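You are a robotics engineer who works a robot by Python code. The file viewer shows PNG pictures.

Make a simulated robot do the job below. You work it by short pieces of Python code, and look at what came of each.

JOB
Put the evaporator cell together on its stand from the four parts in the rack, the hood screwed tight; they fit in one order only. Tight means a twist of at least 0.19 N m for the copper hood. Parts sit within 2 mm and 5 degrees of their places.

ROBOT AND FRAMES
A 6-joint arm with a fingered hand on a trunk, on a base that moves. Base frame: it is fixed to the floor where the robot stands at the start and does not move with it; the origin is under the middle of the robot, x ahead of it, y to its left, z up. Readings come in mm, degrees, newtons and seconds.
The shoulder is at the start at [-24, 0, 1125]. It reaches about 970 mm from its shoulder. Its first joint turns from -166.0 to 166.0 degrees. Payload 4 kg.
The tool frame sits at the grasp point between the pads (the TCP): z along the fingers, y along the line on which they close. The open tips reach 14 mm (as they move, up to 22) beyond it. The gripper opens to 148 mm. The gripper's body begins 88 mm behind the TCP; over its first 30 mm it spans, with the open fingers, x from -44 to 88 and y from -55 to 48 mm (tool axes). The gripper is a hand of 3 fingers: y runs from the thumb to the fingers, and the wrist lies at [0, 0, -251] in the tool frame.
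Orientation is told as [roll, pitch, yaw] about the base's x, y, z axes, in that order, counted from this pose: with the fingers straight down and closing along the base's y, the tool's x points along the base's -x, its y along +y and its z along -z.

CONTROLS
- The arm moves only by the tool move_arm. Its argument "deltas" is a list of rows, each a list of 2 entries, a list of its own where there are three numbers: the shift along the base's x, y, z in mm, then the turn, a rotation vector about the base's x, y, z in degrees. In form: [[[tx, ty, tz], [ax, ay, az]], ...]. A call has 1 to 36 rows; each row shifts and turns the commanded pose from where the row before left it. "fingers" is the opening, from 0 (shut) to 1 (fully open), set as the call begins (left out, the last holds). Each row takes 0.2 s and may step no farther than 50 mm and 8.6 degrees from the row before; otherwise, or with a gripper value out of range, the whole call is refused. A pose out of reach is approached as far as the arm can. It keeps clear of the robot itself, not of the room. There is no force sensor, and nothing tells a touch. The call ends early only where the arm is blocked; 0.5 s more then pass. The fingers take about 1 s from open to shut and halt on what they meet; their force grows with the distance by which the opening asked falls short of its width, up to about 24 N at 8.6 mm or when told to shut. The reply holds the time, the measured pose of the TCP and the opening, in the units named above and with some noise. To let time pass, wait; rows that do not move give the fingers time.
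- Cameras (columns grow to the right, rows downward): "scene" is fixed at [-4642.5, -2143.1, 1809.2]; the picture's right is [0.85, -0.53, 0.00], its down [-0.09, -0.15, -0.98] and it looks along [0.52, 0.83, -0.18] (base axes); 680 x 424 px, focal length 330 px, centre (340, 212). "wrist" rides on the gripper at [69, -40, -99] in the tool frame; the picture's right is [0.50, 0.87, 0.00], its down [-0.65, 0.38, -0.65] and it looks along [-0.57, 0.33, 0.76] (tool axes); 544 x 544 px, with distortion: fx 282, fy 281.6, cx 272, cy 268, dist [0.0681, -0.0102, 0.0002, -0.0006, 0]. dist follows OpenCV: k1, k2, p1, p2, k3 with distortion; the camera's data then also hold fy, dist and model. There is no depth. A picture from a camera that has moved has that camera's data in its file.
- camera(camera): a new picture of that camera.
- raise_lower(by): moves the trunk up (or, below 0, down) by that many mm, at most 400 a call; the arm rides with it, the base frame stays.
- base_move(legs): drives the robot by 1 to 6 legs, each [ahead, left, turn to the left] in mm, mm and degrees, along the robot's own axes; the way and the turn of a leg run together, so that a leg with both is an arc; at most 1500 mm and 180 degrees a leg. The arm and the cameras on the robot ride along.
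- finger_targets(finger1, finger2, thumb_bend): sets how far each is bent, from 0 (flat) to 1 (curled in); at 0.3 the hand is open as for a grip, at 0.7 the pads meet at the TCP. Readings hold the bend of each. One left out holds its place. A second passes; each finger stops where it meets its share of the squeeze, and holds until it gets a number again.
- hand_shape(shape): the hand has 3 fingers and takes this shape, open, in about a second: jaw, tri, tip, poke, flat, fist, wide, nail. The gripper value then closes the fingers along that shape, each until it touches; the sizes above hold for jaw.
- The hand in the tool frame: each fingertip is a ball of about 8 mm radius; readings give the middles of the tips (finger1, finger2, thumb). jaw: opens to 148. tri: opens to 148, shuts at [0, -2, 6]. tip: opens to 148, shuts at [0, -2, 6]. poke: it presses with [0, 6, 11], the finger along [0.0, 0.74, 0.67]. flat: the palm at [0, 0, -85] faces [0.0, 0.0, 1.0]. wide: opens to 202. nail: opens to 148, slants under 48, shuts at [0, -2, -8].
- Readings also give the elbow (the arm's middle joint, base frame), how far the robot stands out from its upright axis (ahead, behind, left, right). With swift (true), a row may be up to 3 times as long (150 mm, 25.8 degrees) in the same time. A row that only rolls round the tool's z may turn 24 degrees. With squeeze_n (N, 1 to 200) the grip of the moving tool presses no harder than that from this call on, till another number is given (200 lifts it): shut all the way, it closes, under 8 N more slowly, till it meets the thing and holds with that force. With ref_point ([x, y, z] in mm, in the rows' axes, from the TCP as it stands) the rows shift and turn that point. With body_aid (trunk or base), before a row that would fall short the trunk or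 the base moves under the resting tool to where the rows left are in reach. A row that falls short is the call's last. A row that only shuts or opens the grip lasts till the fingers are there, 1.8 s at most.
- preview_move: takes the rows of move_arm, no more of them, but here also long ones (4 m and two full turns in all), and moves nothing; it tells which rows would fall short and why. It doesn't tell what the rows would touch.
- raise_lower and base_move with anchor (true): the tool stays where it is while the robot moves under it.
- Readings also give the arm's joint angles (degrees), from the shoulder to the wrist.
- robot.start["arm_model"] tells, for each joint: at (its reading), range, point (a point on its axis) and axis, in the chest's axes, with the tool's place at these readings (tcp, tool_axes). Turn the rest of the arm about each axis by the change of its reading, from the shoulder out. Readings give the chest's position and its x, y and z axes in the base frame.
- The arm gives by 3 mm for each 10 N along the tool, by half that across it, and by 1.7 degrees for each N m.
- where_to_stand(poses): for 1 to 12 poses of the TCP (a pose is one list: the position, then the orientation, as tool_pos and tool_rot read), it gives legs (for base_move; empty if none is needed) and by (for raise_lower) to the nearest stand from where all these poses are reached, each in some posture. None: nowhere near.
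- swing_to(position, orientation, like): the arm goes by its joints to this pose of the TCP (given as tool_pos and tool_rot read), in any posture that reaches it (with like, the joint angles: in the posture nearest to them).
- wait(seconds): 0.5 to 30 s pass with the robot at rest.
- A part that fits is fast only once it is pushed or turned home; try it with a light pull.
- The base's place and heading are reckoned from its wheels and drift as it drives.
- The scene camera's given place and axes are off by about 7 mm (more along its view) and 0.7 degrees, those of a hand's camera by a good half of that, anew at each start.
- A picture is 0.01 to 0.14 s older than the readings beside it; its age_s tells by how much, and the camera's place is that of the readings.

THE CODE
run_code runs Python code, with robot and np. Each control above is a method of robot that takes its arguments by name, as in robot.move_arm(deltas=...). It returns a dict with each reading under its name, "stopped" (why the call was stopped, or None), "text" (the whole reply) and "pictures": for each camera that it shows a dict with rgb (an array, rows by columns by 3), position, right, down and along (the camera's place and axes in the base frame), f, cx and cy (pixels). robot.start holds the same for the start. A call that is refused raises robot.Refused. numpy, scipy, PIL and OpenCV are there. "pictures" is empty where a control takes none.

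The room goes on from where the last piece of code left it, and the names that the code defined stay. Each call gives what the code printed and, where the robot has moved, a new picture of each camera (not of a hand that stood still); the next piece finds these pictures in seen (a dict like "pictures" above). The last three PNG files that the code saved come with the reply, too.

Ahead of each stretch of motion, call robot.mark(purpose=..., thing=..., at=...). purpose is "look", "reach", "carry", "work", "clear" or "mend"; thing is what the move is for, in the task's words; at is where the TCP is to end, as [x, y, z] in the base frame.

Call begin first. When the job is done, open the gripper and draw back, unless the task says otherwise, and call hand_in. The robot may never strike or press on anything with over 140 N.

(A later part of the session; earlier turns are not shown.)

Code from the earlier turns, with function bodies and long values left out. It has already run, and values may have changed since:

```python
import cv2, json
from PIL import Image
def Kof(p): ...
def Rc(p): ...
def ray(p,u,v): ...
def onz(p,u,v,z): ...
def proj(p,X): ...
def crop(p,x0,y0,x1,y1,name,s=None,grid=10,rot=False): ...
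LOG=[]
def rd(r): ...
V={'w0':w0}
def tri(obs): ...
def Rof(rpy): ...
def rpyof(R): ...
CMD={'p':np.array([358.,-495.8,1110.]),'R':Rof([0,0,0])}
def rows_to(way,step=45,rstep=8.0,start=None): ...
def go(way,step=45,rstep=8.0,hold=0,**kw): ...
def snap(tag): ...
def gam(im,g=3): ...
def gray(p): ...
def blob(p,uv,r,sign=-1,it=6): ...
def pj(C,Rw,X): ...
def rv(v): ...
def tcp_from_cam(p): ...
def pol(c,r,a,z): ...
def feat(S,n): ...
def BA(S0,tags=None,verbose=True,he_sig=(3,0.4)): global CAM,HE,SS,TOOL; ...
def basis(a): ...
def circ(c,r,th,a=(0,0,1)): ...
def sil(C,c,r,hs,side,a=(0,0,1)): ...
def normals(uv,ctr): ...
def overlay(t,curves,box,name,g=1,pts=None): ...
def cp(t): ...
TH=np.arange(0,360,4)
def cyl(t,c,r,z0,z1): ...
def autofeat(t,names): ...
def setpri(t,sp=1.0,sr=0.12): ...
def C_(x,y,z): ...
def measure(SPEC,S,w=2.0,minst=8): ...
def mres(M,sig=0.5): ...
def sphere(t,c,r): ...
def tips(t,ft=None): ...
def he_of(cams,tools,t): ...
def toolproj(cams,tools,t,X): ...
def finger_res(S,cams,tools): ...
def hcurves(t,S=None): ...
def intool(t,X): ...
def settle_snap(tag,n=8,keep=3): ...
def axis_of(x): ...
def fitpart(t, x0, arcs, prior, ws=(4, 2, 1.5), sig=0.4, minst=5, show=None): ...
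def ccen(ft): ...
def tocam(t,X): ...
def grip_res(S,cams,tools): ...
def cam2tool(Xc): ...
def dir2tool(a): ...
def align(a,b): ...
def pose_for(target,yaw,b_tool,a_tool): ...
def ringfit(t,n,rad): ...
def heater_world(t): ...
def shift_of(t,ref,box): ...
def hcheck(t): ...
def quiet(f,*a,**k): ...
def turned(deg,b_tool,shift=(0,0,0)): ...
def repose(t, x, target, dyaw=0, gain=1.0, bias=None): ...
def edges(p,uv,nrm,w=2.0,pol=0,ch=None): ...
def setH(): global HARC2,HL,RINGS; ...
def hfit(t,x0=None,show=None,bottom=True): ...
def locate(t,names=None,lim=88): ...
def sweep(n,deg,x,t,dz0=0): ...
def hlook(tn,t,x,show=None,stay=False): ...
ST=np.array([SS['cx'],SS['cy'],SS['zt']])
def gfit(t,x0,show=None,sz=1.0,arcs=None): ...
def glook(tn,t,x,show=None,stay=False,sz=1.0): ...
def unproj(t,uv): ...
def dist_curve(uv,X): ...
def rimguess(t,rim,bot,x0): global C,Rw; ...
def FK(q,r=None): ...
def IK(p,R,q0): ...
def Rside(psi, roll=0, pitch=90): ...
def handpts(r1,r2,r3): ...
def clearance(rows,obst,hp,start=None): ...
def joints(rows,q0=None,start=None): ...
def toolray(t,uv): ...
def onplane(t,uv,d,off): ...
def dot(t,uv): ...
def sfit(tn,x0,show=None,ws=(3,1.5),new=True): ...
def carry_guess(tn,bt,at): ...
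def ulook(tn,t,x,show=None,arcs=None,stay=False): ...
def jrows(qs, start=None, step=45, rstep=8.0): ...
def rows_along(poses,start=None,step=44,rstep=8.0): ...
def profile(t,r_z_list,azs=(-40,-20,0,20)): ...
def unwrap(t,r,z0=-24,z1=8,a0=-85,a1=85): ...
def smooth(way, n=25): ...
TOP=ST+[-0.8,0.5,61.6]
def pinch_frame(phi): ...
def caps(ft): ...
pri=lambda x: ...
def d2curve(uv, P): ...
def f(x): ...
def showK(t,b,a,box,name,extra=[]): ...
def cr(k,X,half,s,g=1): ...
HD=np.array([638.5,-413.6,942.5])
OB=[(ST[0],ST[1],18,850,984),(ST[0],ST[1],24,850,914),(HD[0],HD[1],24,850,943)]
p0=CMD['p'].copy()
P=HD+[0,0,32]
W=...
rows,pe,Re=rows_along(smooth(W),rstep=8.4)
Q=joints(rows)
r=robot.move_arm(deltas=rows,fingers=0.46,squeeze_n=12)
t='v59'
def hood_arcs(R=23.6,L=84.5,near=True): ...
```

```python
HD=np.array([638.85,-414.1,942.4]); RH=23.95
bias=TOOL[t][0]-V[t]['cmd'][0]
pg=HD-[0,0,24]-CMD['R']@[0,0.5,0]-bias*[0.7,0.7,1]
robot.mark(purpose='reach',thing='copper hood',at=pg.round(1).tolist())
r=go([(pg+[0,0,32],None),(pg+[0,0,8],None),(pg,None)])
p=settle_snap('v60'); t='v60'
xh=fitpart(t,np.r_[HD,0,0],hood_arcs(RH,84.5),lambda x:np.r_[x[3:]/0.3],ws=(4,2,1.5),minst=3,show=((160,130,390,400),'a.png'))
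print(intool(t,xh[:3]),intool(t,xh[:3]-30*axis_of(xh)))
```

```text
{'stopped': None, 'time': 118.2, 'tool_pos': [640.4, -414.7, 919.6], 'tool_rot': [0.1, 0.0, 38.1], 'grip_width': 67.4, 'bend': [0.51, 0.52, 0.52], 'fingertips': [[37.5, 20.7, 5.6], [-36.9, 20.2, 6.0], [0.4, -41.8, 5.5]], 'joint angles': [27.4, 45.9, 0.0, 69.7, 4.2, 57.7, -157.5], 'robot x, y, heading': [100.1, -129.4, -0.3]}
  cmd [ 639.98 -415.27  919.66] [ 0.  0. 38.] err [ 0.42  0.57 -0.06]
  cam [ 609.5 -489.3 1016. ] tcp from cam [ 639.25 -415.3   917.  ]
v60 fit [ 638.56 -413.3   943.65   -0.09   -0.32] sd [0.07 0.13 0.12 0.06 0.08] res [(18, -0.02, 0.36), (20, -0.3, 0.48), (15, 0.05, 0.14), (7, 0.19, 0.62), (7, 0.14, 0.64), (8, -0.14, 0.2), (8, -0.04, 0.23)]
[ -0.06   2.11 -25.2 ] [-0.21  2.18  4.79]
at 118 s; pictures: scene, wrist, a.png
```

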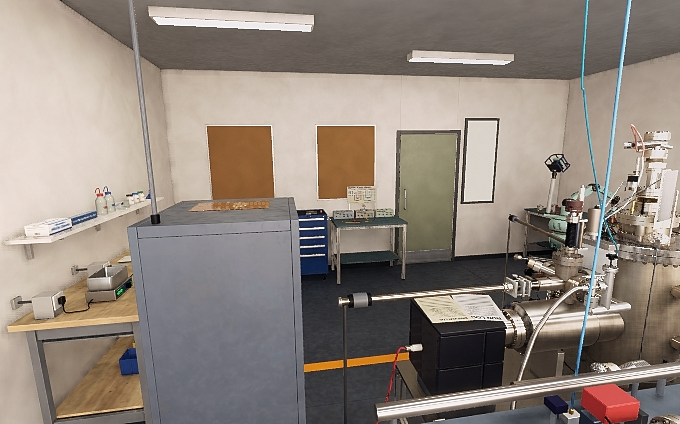

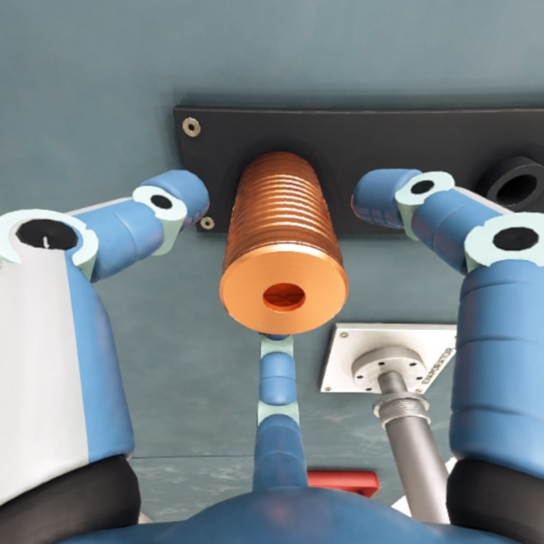

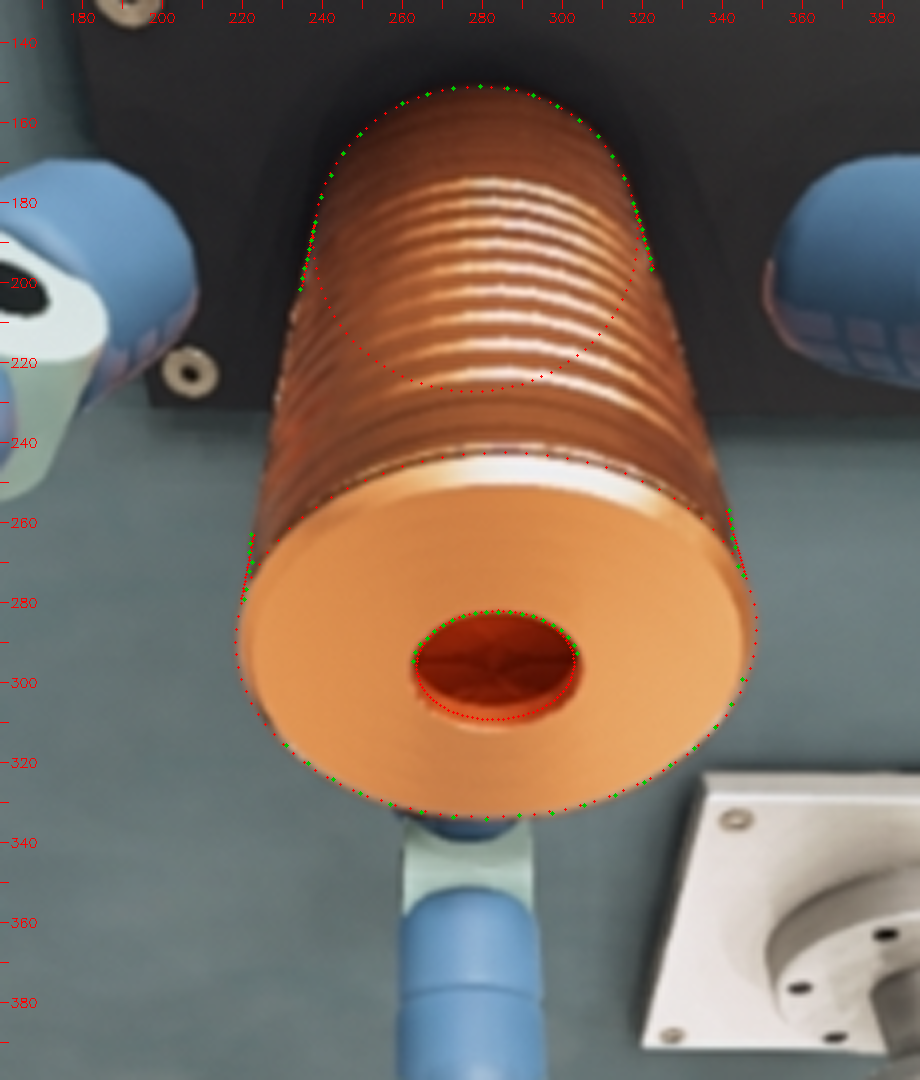

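```python
p0=CMD['p']+CMD['R']@[0,1.4,0]
r=go([(p0,None)],hold=3,fingers=0.0,squeeze_n=12)
p=settle_snap('v61'); t='v61'
HA=[(-0.8,RH,100,260,-1),(0,7.5,-80,80,1),(-84.5,RH,-50,50,-1),('sil',RH,-12,-3,1,0),('sil',RH,-12,-3,-1,0)]
xh=fitpart(t,xh,HA,lambda x:np.r_[x[3:]/3],ws=(4,2,1.5),minst=3,show=((160,130,390,400),'a.png'))
print(intool(t,xh[:3]),intool(t,xh[:3]-30*axis_of(xh)),axis_of(xh)@TOOL[t][1])
```

```text
{'stopped': None, 'time': 119.5, 'tool_pos': [640.5, -414.4, 918.6], 'tool_rot': [0.0, 0.0, 38.1], 'grip_width': 40.9, 'bend': [0.58, 0.57, 0.59], 'fingertips': [[24.3, 15.5, 7.2], [-27.6, 15.2, 5.8], [0.9, -29.1, 6.2]], 'joint angles': [27.3, 45.7, 0.0, 70.3, 4.2, 57.4, -157.4], 'robot x, y, heading': [100.1, -129.4, -0.3]}
  cmd [ 639.12 -414.16  919.66] [ 0.  0. 38.] err [ 1.38 -0.24 -1.06]
  cam [ 609.2 -488.9 1016.3] tcp from cam [ 638.95 -414.9   917.3 ]
v61 fit [ 639.26 -413.76  943.52   -0.01   -0.21] sd [0.07 0.12 0.12 0.1  0.09] res [(18, 0.03, 0.51), (20, -0.19, 0.37), (11, -0.02, 0.12), (6, 0.09, 0.78), (7, -0.01, 0.53)]
[ -0.25   0.61 -25.21] [-0.33  0.66  4.79] [ 0. -0. -1.]
at 119 s; pictures: scene, wrist, a.png
```

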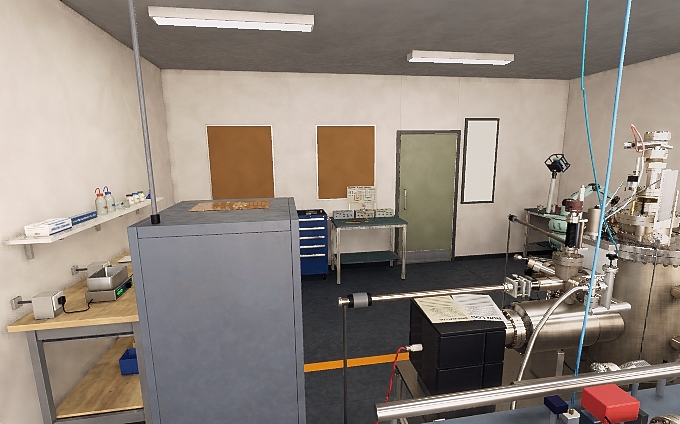

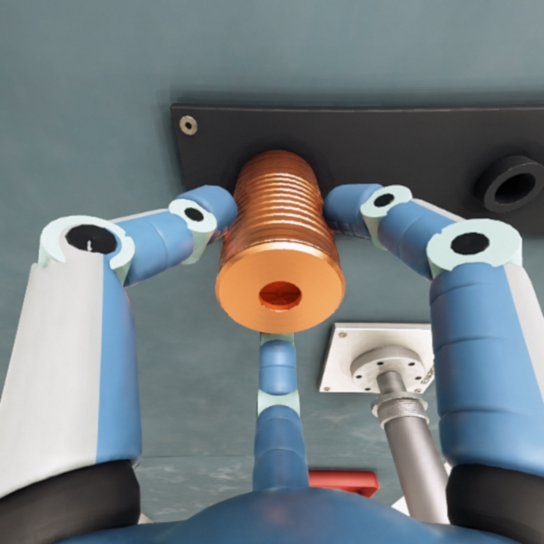

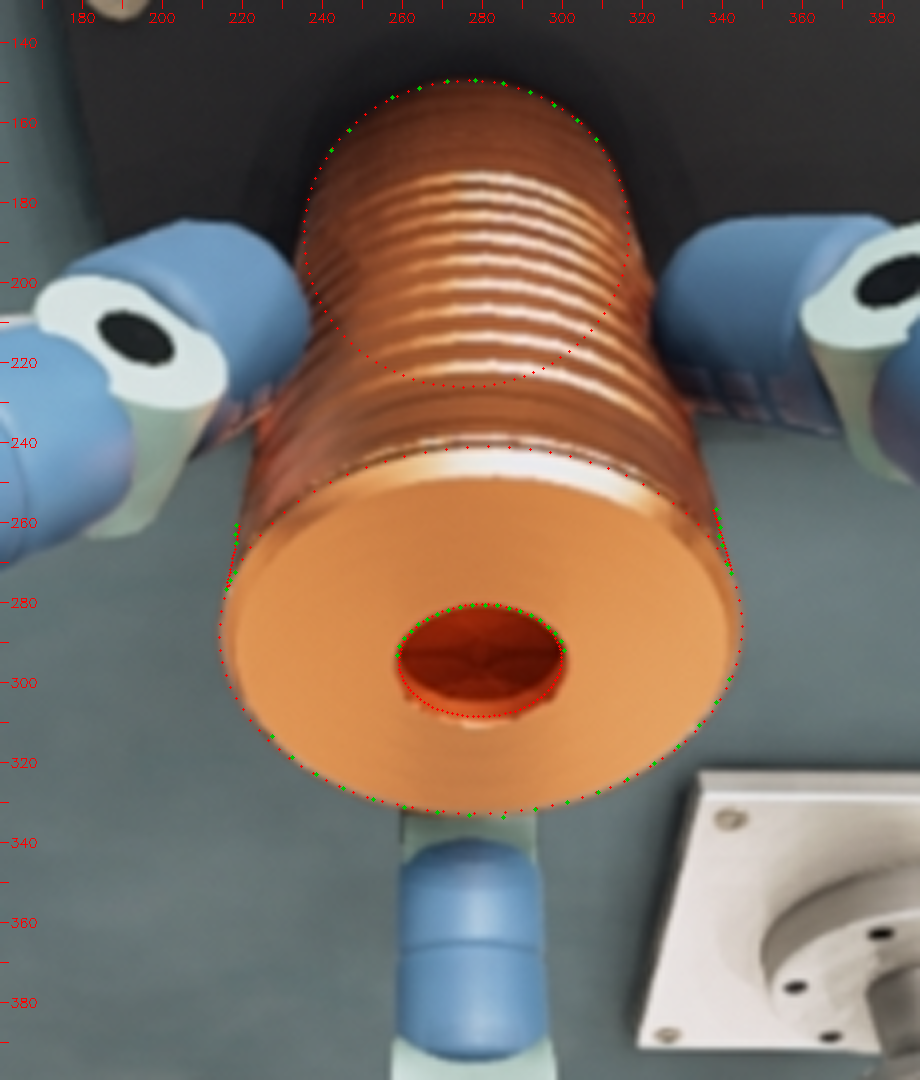

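```python
bH=intool(t,xh[:3]); aH=axis_of(xh)@TOOL[t][1]
robot.mark(purpose='carry',thing='copper hood',at=[604.4,-189.8,972])
p0=CMD['p'].copy()
r=go([(p0+[0,0,5],None),(p0+[0,0,16],None),(p0+[0,0,45],None,15)])
p=settle_snap('v62'); t='v62'
x0=np.array(carry_guess(t,bH,aH))
xh=fitpart(t,x0,HA,lambda x:np.r_[x[3:]/3],ws=(4,2,1.5),minst=3,show=((160,100,390,370),'a.png'))
print(intool(t,xh[:3]),intool(t,xh[:3]-30*axis_of(xh)),axis_of(xh)@TOOL[t][1])
```

```text
{'stopped': None, 'time': 121.3, 'tool_pos': [637.6, -413.3, 963.3], 'tool_rot': [0.1, 0.0, 38.1], 'grip_width': 42.0, 'bend': [0.59, 0.58, 0.59], 'fingertips': [[23.5, 14.0, 5.9], [-27.0, 15.6, 5.7], [0.2, -27.6, 5.8]], 'joint angles': [27.6, 42.2, 0.0, 68.9, 4.0, 62.2, -157.3], 'robot x, y, heading': [100.1, -129.4, -0.3]}
  cmd [ 639.12 -414.16  964.66] [ 0.  0. 38.] err [-1.52  0.86 -1.36]
  cam [ 608.2 -487.5 1061.8] tcp from cam [ 637.95 -413.5   962.8 ]
v62 fit [ 637.96 -412.73  989.16    0.32    0.05] sd [0.07 0.12 0.12 0.11 0.1 ] res [(15, -0.01, 0.56), (20, -0.2, 0.36), (11, 0.03, 0.31), (7, -0.04, 0.69), (7, 0.18, 0.53)]
[ -0.38   0.74 -25.81] [-0.25  0.78  4.19] [-0. -0. -1.]
at 121 s; pictures: scene, wrist, a.png
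```

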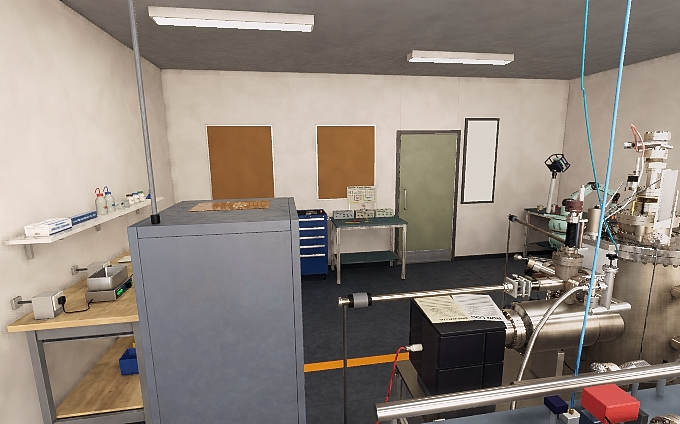

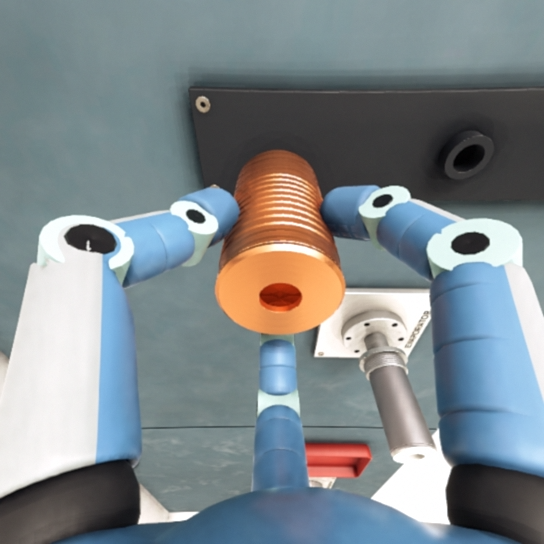

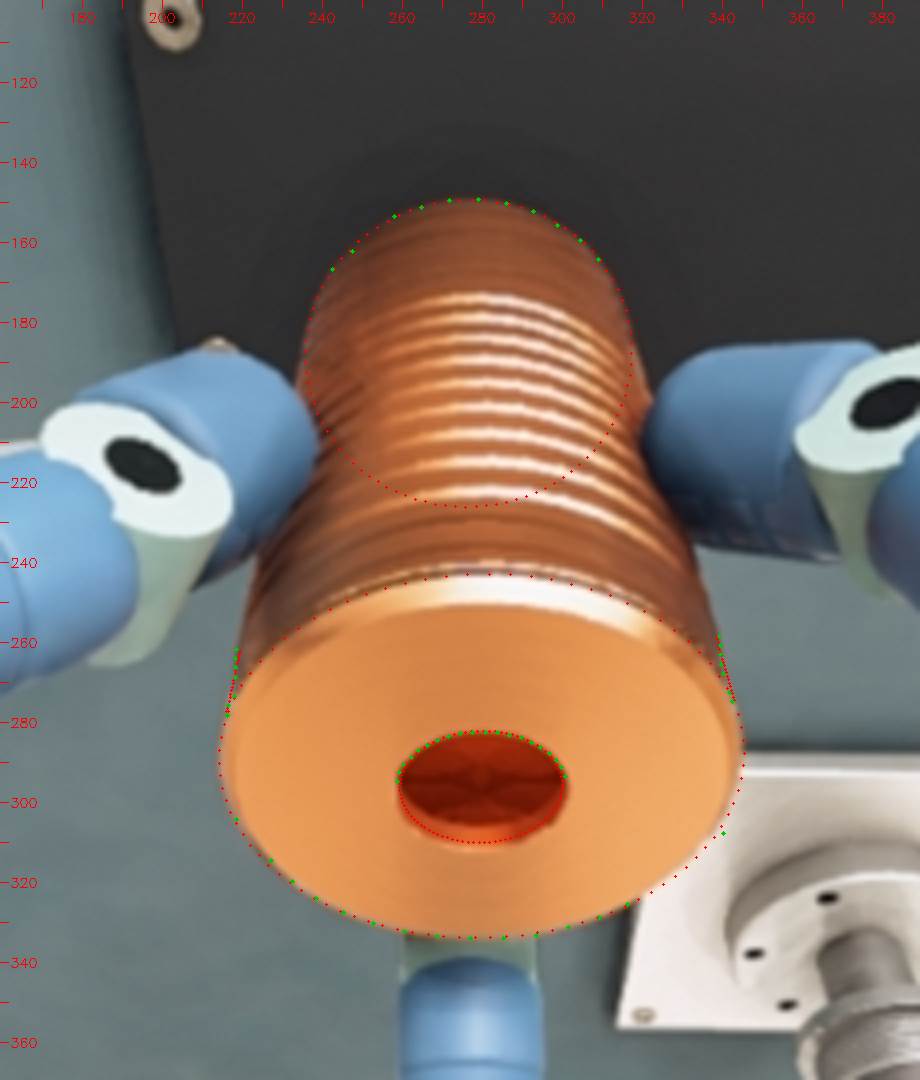

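```python
bH=intool(t,xh[:3]); aH=axis_of(xh)@TOOL[t][1]
bB=bH-84.5*aH; print(bB)
Rt=Rof([0,0,68]); pt=np.array([604.2,-189.7,983+11])-Rt@bB+[1.0,-0.5,1.3]
p0=CMD['p'].copy()
way=[(p0+[0,2,28],None),(p0+[-5,32,62],[0,0,42]),(p0+[-13,85,88],[0,0,49]),(pt+[12,-75,9],[0,0,58]),(pt+[4,-26,7],[0,0,65]),(pt+[0.5,-4,3],[0,0,68]),(pt,None)]
rows,_,_=rows_to(way)
kp=np.array([[*(bB+[21*np.cos(a),21*np.sin(a),-3]),3] for a in np.radians(np.arange(0,360,30))])
print(pt,len(rows),clearance(rows,OB[:2],kp).round(0).T,joints(rows)[:,-1].round(0))
r=go(way)
p=settle_snap('v63'); t='v63'; locate(t)
x0=np.array(carry_guess(t,bH,aH))
xh=fitpart(t,x0,HA,lambda x:np.r_[x[3:]/3],ws=(4,2,1.5),minst=3,show=((180,60,380,350),'a.png'))
print(intool(t,xh[:3]),axis_of(xh)@TOOL[t][1],'bottom',xh[:3]-84.5*axis_of(xh))
```

```text
[-0.04  0.87 58.69]
[ 605.99 -190.56 1053.99] 11 [[182. 167. 152. 125. 100.  69.  42.  23.  18.  14.  11.]
 [178. 166. 156. 138. 124. 106.  96.  90.  88.  84.  81.]
 [ 76.  93. 110. 123. 136. 141. 146. 145. 144. 140. 137.]] [-157. -158. -158. -160. -161. -162. -164. -165. -165. -166. -165.]
{'stopped': None, 'time': 123.9, 'tool_pos': [605.9, -189.3, 1054.2], 'tool_rot': [0.0, -0.1, 68.0], 'grip_width': 42.5, 'bend': [0.59, 0.58, 0.59], 'fingertips': [[23.6, 15.1, 5.8], [-27.0, 15.6, 5.7], [0.4, -27.9, 5.9]], 'joint angles': [6.9, 20.9, 0.0, 90.3, 1.2, 61.3, -165.3], 'robot x, y, heading': [100.1, -129.4, -0.3]}
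  cmd [ 605.99 -190.56 1053.99] [ 0.  0. 68.] err [-0.09  1.26  0.21]
  cam [ 616.  -269.3 1151. ] tcp from cam [ 604.76 -190.34 1052.  ]
v63 used ['s3', 's4', 'h1', 'h3', 'h4'] rms 0.12 tool-cmd [-1.1   1.62 -1.3 ] rot [ 0.09  0.02 -0.15]
v63 fit [ 603.97 -188.27 1078.65   -0.43    0.59] sd [0.07 0.15 0.15 0.27 0.12] res [(15, -0.2, 0.57), (20, -0.24, 0.3), (5, -0.3, 0.74), (8, 0.36, 0.43), (7, 0.24, 0.58)]
[ -0.31   1.13 -25.96] [-0.01  0.01 -1.  ] bottom [ 604.6  -189.13  994.16]
at 124 s; pictures: scene, wrist, a.png
```

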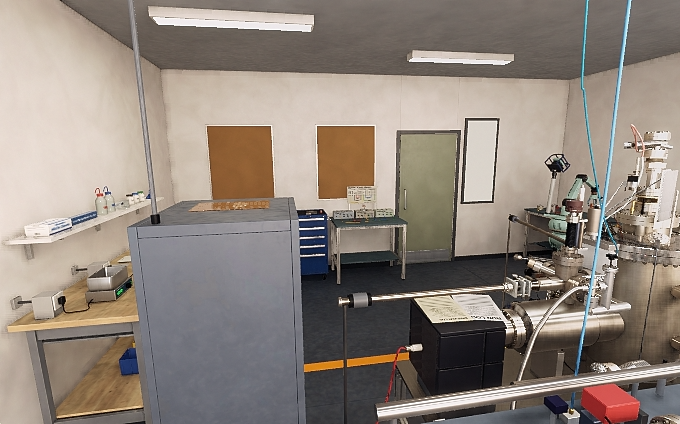

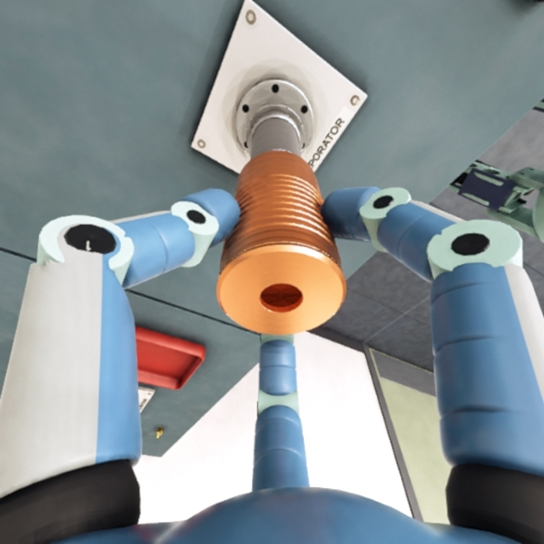

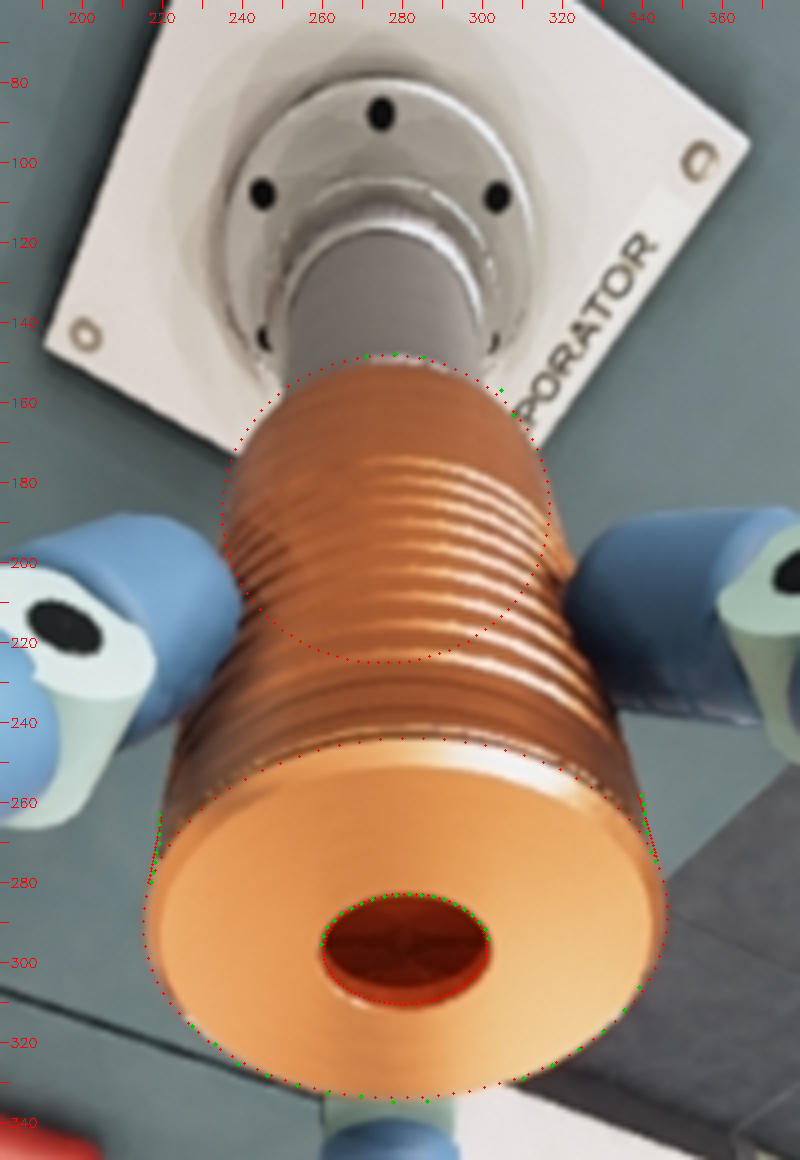

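```python
def copper(t):
    k=t+'c'; a=V[t]['rgb'].astype(float); g=np.clip((a[...,0]-a[...,2])*1.6+30,0,255)
    V[k]=dict(V[t]); V[k]['rgb']=np.repeat(g[...,None],3,2).astype(np.uint8); CAM[k]=CAM[t]; TOOL[k]=TOOL[t]; return k
HC=[(-0.8,RH,95,265,-1),(-84.5,RH,-60,60,-1),('sil',RH,-12,-3,1,-1),('sil',RH,-12,-3,-1,-1)]
def fithood(t,x0,show=None,box=(180,100,380,350)):
    x=fitpart(copper(t),x0,HC,lambda x:np.r_[x[3:]/3],ws=(4,2,1.5),minst=3,show=(box,show) if show else None)
    print('   in tool',intool(t,x[:3]),'bottom in tool',intool(t,x[:3]-84.5*axis_of(x)),'bottom',x[:3]-84.5*axis_of(x)); return x
for k in ['v62','v63']:
    xh=fithood(k,np.array(carry_guess(k,bH,aH)),'a.png')
xs4=fitpart(t,np.r_[TOP,0,0],[('sil',17.7,-55,-12,1,0),('sil',17.7,-55,-12,-1,0),(-67,17.7,-60,60,1)],lambda x:np.r_[(x[2]-TOP[2])/.5,x[3:]/0.5],ws=(3,2,1.5),minst=3,show=((220,70,330,180),'b.png'))
```

```text
v62c fit [ 638.25 -412.04  988.65    0.42    0.49] sd [0.08 0.18 0.13 0.09 0.13] res [(21, 0.09, 0.52), (15, -0.03, 0.11), (7, 0.04, 0.6), (8, -0.09, 0.55)]
   in tool [ -1.03   1.11 -25.29] bottom in tool [-0.18  0.83 59.21] bottom [ 637.63 -412.76  904.15]
v63c fit [ 603.77 -187.17 1077.9    -0.19    0.52] sd [0.07 0.21 0.12 0.1  0.15] res [(21, 0.04, 0.33), (15, -0.01, 0.21), (8, 0.03, 0.7), (8, -0.06, 0.61)]
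   in tool [ -1.25   1.73 -25.21] bottom in tool [-0.54  1.1  59.29] bottom [ 604.06 -187.93  993.4 ]
v63 fit [ 604.74 -191.34  980.96   -0.02   -0.12] sd [0.23 0.47 0.54 0.27 0.43] res [(8, -0.26, 0.66), (7, -0.4, 0.84), (15, -0.08, 0.32)]
at 124 s; pictures: a.png, b.png
```

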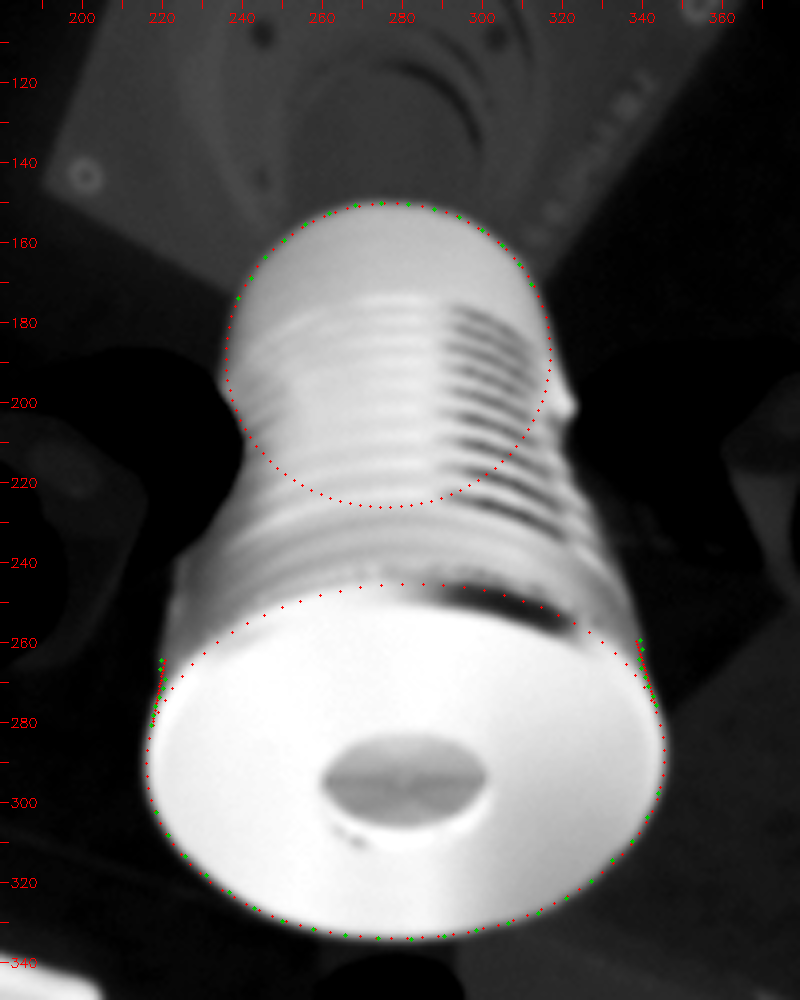

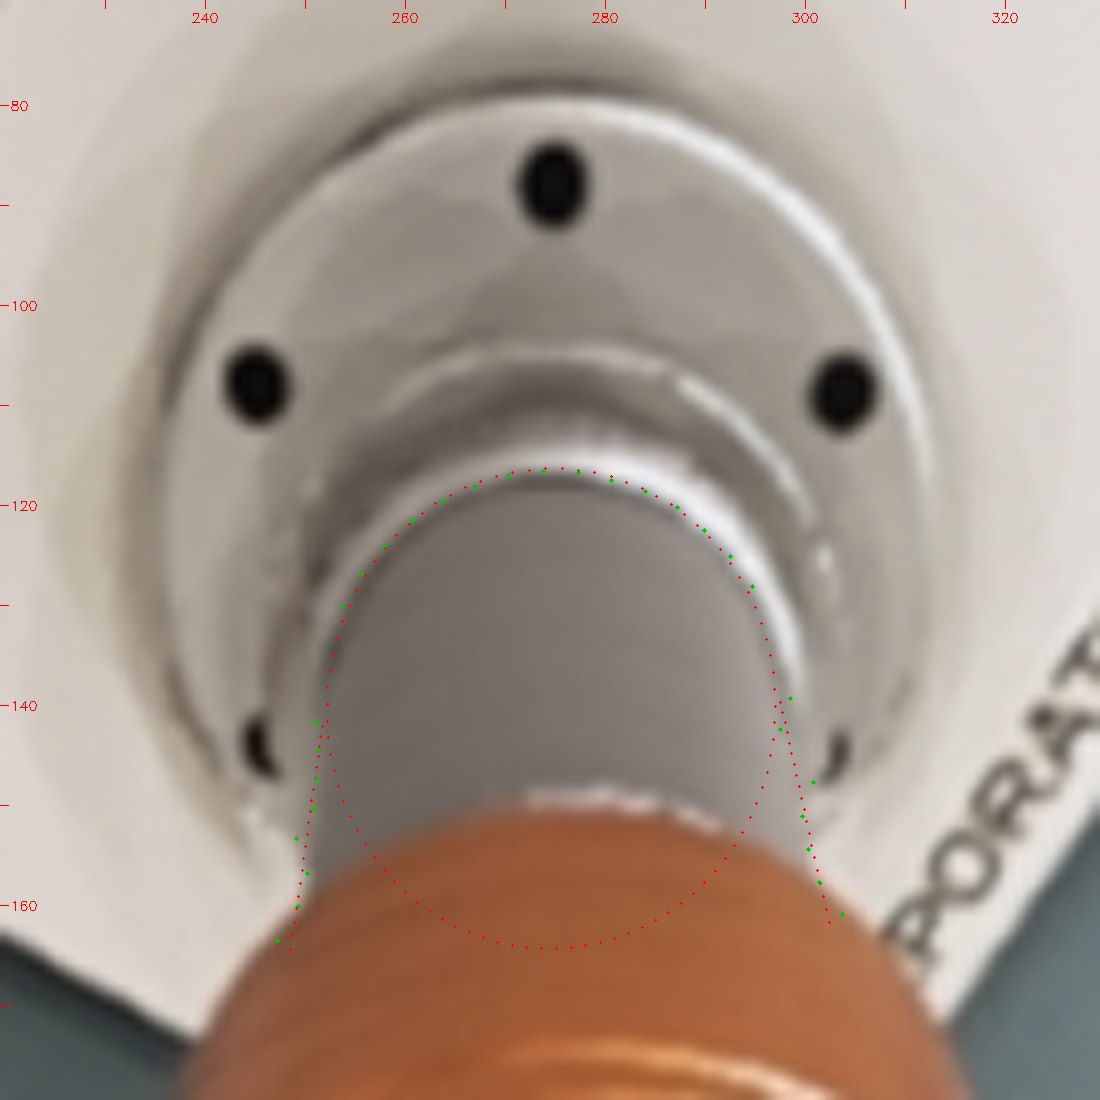

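```python
uv=pj(*CAM[t],circ(np.array([604.1,-189.6,979.3]),17.7,np.linspace(0,360,361))); print('shield rim predicted',uv[np.argmin(uv[:,1])])
p0=CMD['p']+[0.2,-1.4,0]
r=go([(p0+[0,0,-4],None),(p0+[0,0,-20],None,5.4),(p0+[0,0,-74],None,11)])
p=settle_snap('v64'); t='v64'; locate(t)
xh=fithood(t,np.array(carry_guess(t,bH,aH)))
overlay(t,[circ(xh[:3]-84.5*axis_of(xh),RH,TH,axis_of(xh)),circ([ST[0],ST[1],913],20.25,TH),circ([ST[0],ST[1],900],24,TH)],(210,90,340,220),'a.png')
```

```text
shield rim predicted [277.   149.84]
{'stopped': None, 'time': 126.2, 'tool_pos': [605.3, -192.3, 978.4], 'tool_rot': [0.1, -0.2, 67.8], 'grip_width': 42.0, 'bend': [0.59, 0.58, 0.59], 'fingertips': [[25.4, 13.9, 6.0], [-25.9, 15.4, 6.1], [-0.2, -28.2, 5.1]], 'joint angles': [7.0, 26.3, 0.0, 94.9, 1.4, 51.4, -165.6], 'robot x, y, heading': [100.2, -129.4, -0.3]}
  cmd [ 606.19 -191.96  979.99] [ 0.  0. 68.] err [-0.89 -0.34 -1.59]
  cam [ 615.2 -269.8 1076.2] tcp from cam [ 603.96 -190.84  977.2 ]
v64 used ['s3', 's4', 'h1', 'h3', 'h4'] rms 0.15 tool-cmd [-0.99  1.34 -2.82] rot [ 0.14  0.05 -0.18]
v64c fit [ 603.68 -189.8  1002.13   -0.35   -0.32] sd [0.08 0.21 0.12 0.1  0.15] res [(21, 0.05, 0.37), (15, -0.02, 0.15), (7, 0.03, 0.72), (7, -0.03, 0.65)]
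   in tool [ -0.24   1.77 -24.95] bottom in tool [-0.7   1.33 59.54] bottom [ 604.19 -189.33  917.63]
at 126 s; pictures: scene, wrist, a.png
```

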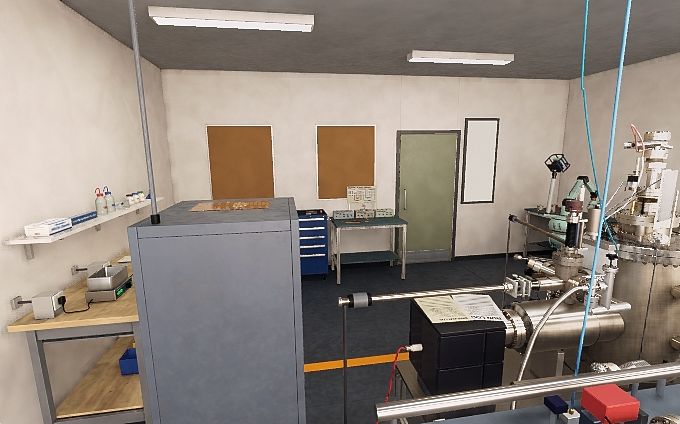

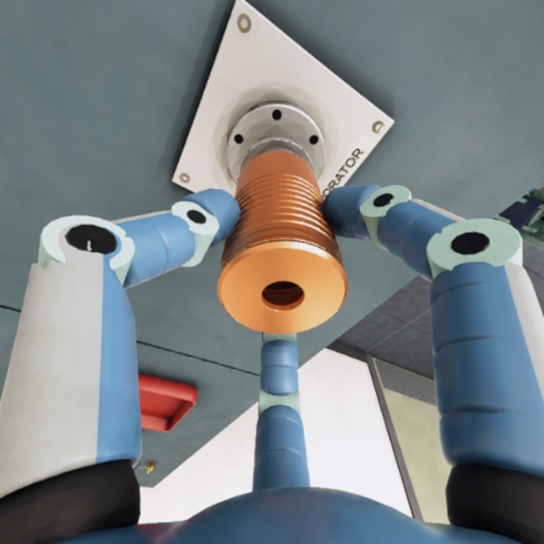

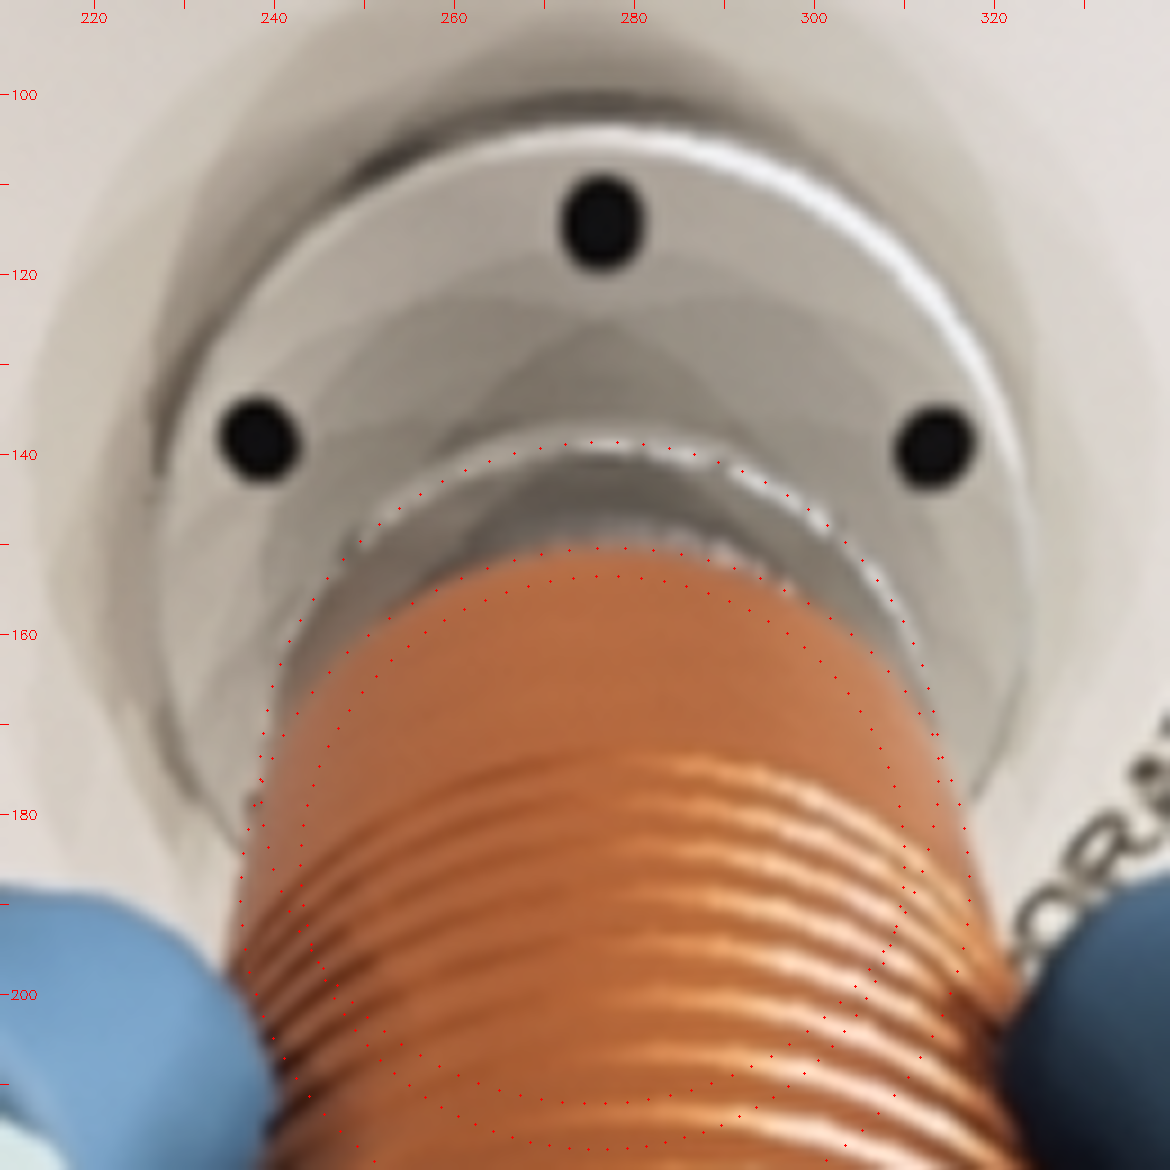

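```python
def look(tag,name='a.png'):
    global t,xh
    settle_snap(tag); t=tag; locate(t)
    xh=fithood(t,np.array(carry_guess(t,bH,aH)))
    if name: overlay(t,[circ(xh[:3]-84.5*axis_of(xh),RH,TH,axis_of(xh)),circ([ST[0],ST[1],900],24,TH)],(210,90,340,220),name)
p0=CMD['p']+[0.1,-0.2,0]
r=go([(p0+[0,0,-7],None,2.4)])
look('v65')
```

```text
{'stopped': None, 'time': 127.1, 'tool_pos': [606.4, -191.0, 972.5], 'tool_rot': [0.1, -0.1, 67.8], 'grip_width': 42.0, 'bend': [0.59, 0.58, 0.59], 'fingertips': [[25.4, 13.9, 6.0], [-26.2, 14.9, 6.2], [-0.2, -28.2, 5.1]], 'joint angles': [7.0, 27.0, 0.0, 95.0, 1.4, 50.5, -165.6], 'robot x, y, heading': [100.1, -129.4, -0.3]}
  cmd [ 606.29 -192.16  972.99] [ 0.  0. 68.] err [ 0.11  1.16 -0.49]
  cam [ 615.6 -270.1 1068.5] tcp from cam [ 604.36 -191.14  969.5 ]
v65 used ['s3', 's4', 'h1', 'h3', 'h4'] rms 0.15 tool-cmd [-0.54  1.5  -2.83] rot [ 0.11  0.05 -0.17]
v65c fit [ 604.68 -189.69  995.19    0.02    0.03] sd [0.08 0.23 0.13 0.11 0.16] res [(21, 0.04, 0.33), (15, -0.01, 0.18), (7, 0.07, 0.73), (7, -0.03, 0.63)]
   in tool [ -0.53   1.4  -25.03] bottom in tool [-0.35  1.28 59.47] bottom [ 604.65 -189.73  910.69]
at 127 s; pictures: scene, wrist, a.png
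```

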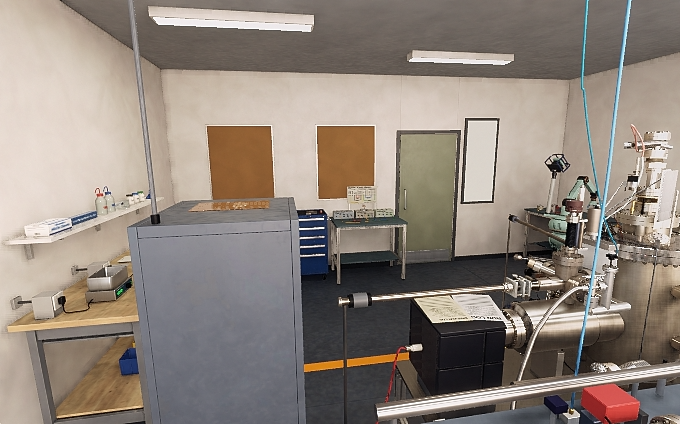

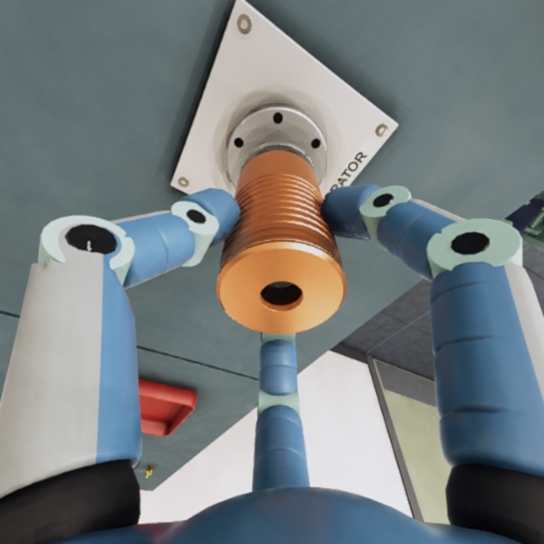

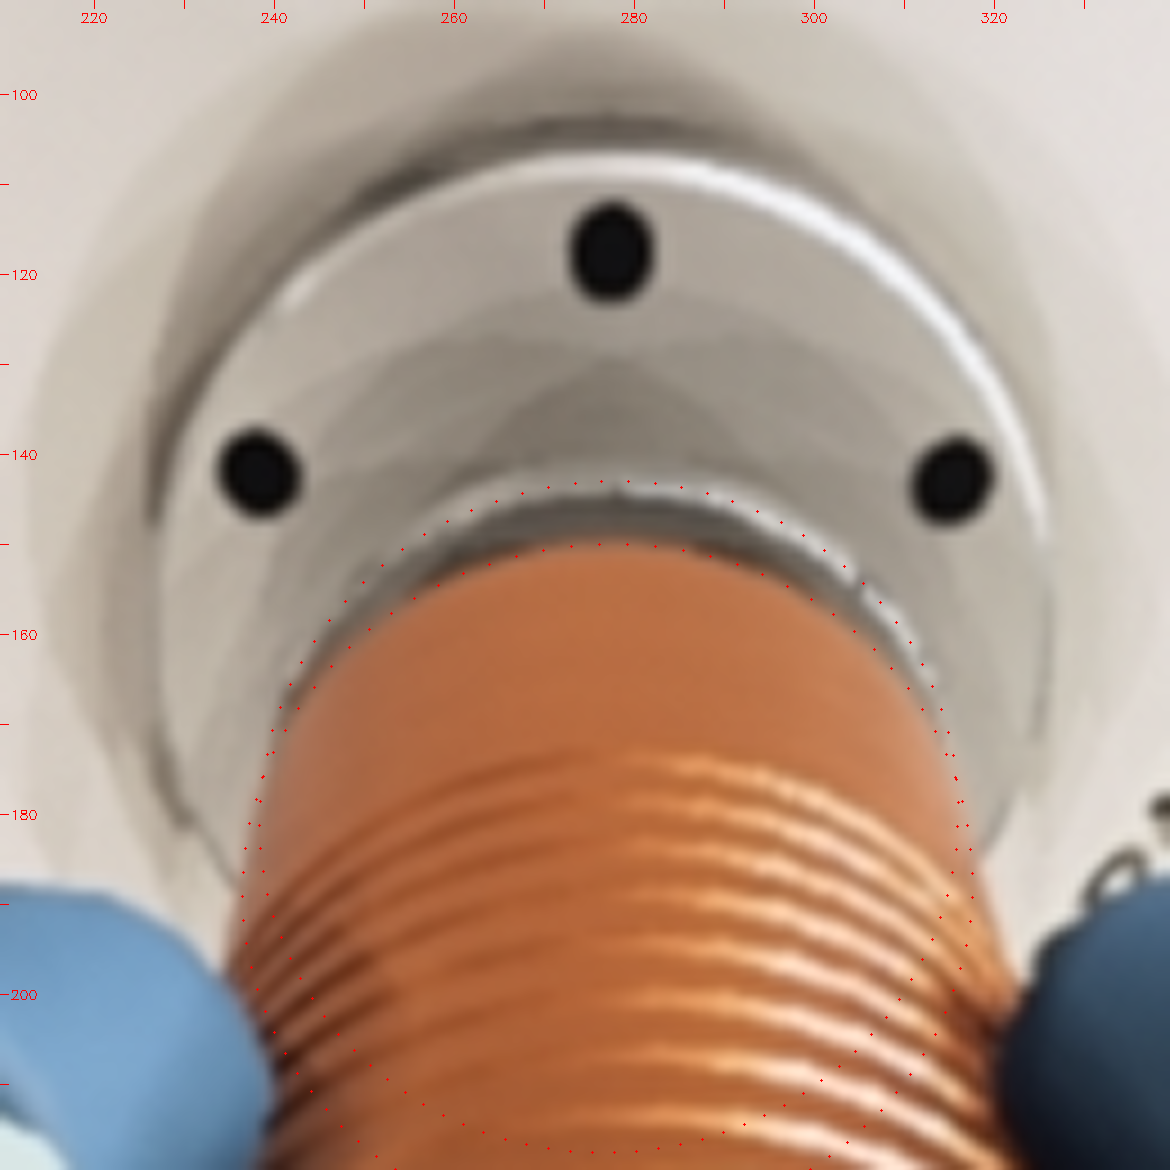

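```python
r=go([(CMD['p']+[0,0,-4],None,2)])
look('v66')
```

```text
{'stopped': None, 'time': 128.0, 'tool_pos': [604.3, -191.9, 967.6], 'tool_rot': [0.1, -0.2, 67.8], 'grip_width': 41.5, 'bend': [0.59, 0.58, 0.59], 'fingertips': [[24.5, 14.5, 6.3], [-26.2, 14.9, 6.2], [-0.2, -28.2, 5.1]], 'joint angles': [7.0, 27.2, 0.0, 95.4, 1.5, 50.0, -165.7], 'robot x, y, heading': [100.1, -129.4, -0.3]}
  cmd [ 606.29 -192.16  968.99] [ 0.  0. 68.] err [-1.99  0.26 -1.39]
  cam [ 615.5 -271.1 1064.9] tcp from cam [ 604.26 -192.14  965.9 ]
v66 used ['s3', 's4', 'h1', 'h3', 'h4'] rms 0.14 tool-cmd [-1.2   1.   -2.33] rot [ 0.13  0.06 -0.2 ]
v66c fit [ 604.14 -189.89  991.69    0.07    0.13] sd [0.07 0.21 0.12 0.1  0.15] res [(21, 0.03, 0.36), (15, -0.0, 0.19), (6, -0.01, 0.57), (8, 0.03, 0.72)]
   in tool [ -0.87   1.4  -25.02] bottom in tool [-0.51  1.28 59.47] bottom [ 604.04 -190.07  907.19]
at 128 s; pictures: scene, wrist, a.png
```

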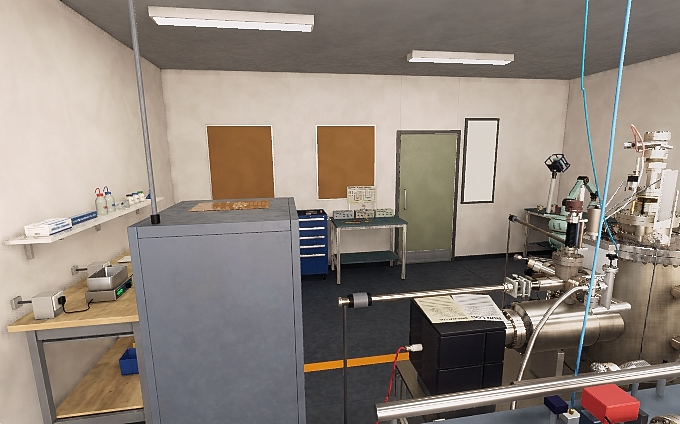

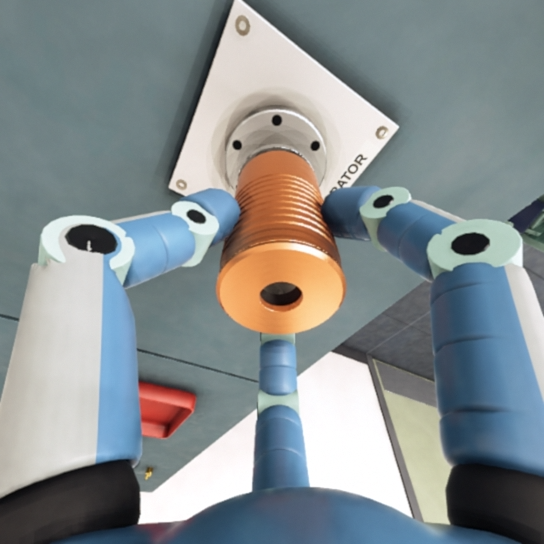

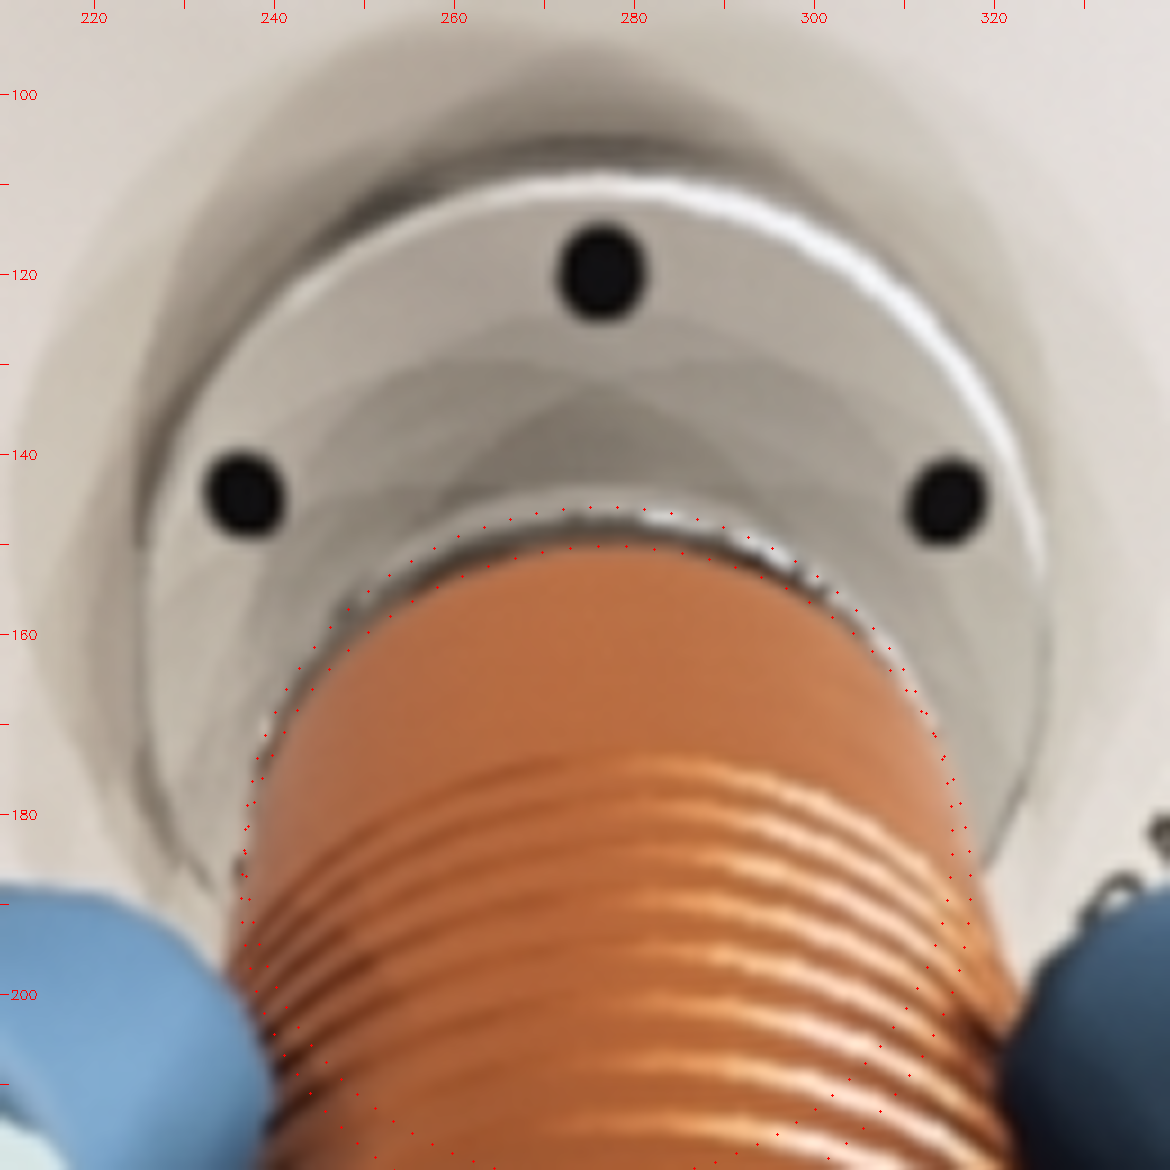

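```python
r=go([(CMD['p']+[0,0.2,-2.5],None,1.3)])
look('v67')
```

```text
{'stopped': None, 'time': 128.6, 'tool_pos': [604.9, -192.1, 965.8], 'tool_rot': [0.1, -0.1, 67.8], 'grip_width': 41.7, 'bend': [0.59, 0.58, 0.59], 'fingertips': [[24.5, 14.5, 6.3], [-26.5, 14.7, 6.1], [-0.2, -28.2, 5.1]], 'joint angles': [7.0, 27.3, 0.0, 95.4, 1.4, 49.7, -165.7], 'robot x, y, heading': [100.1, -129.4, -0.3]}
  cmd [ 606.29 -191.96  966.49] [ 0.  0. 68.] err [-1.39 -0.14 -0.69]
  cam [ 615.9 -271.3 1063.5] tcp from cam [ 604.66 -192.34  964.5 ]
v67 used ['s3', 's4', 'h1', 'h3', 'h4'] rms 0.13 tool-cmd [-1.11  1.12 -1.49] rot [ 0.12  0.03 -0.17]
v67c fit [ 604.22 -189.41  990.12   -0.11    0.39] sd [0.07 0.22 0.12 0.1  0.16] res [(21, 0.03, 0.33), (15, 0.0, 0.18), (5, 0.02, 0.45), (7, -0.02, 0.64)]
   in tool [ -1.     1.46 -25.11] bottom in tool [-0.39  0.98 59.38] bottom [ 604.39 -189.99  905.62]
at 129 s; pictures: scene, wrist, a.png
```

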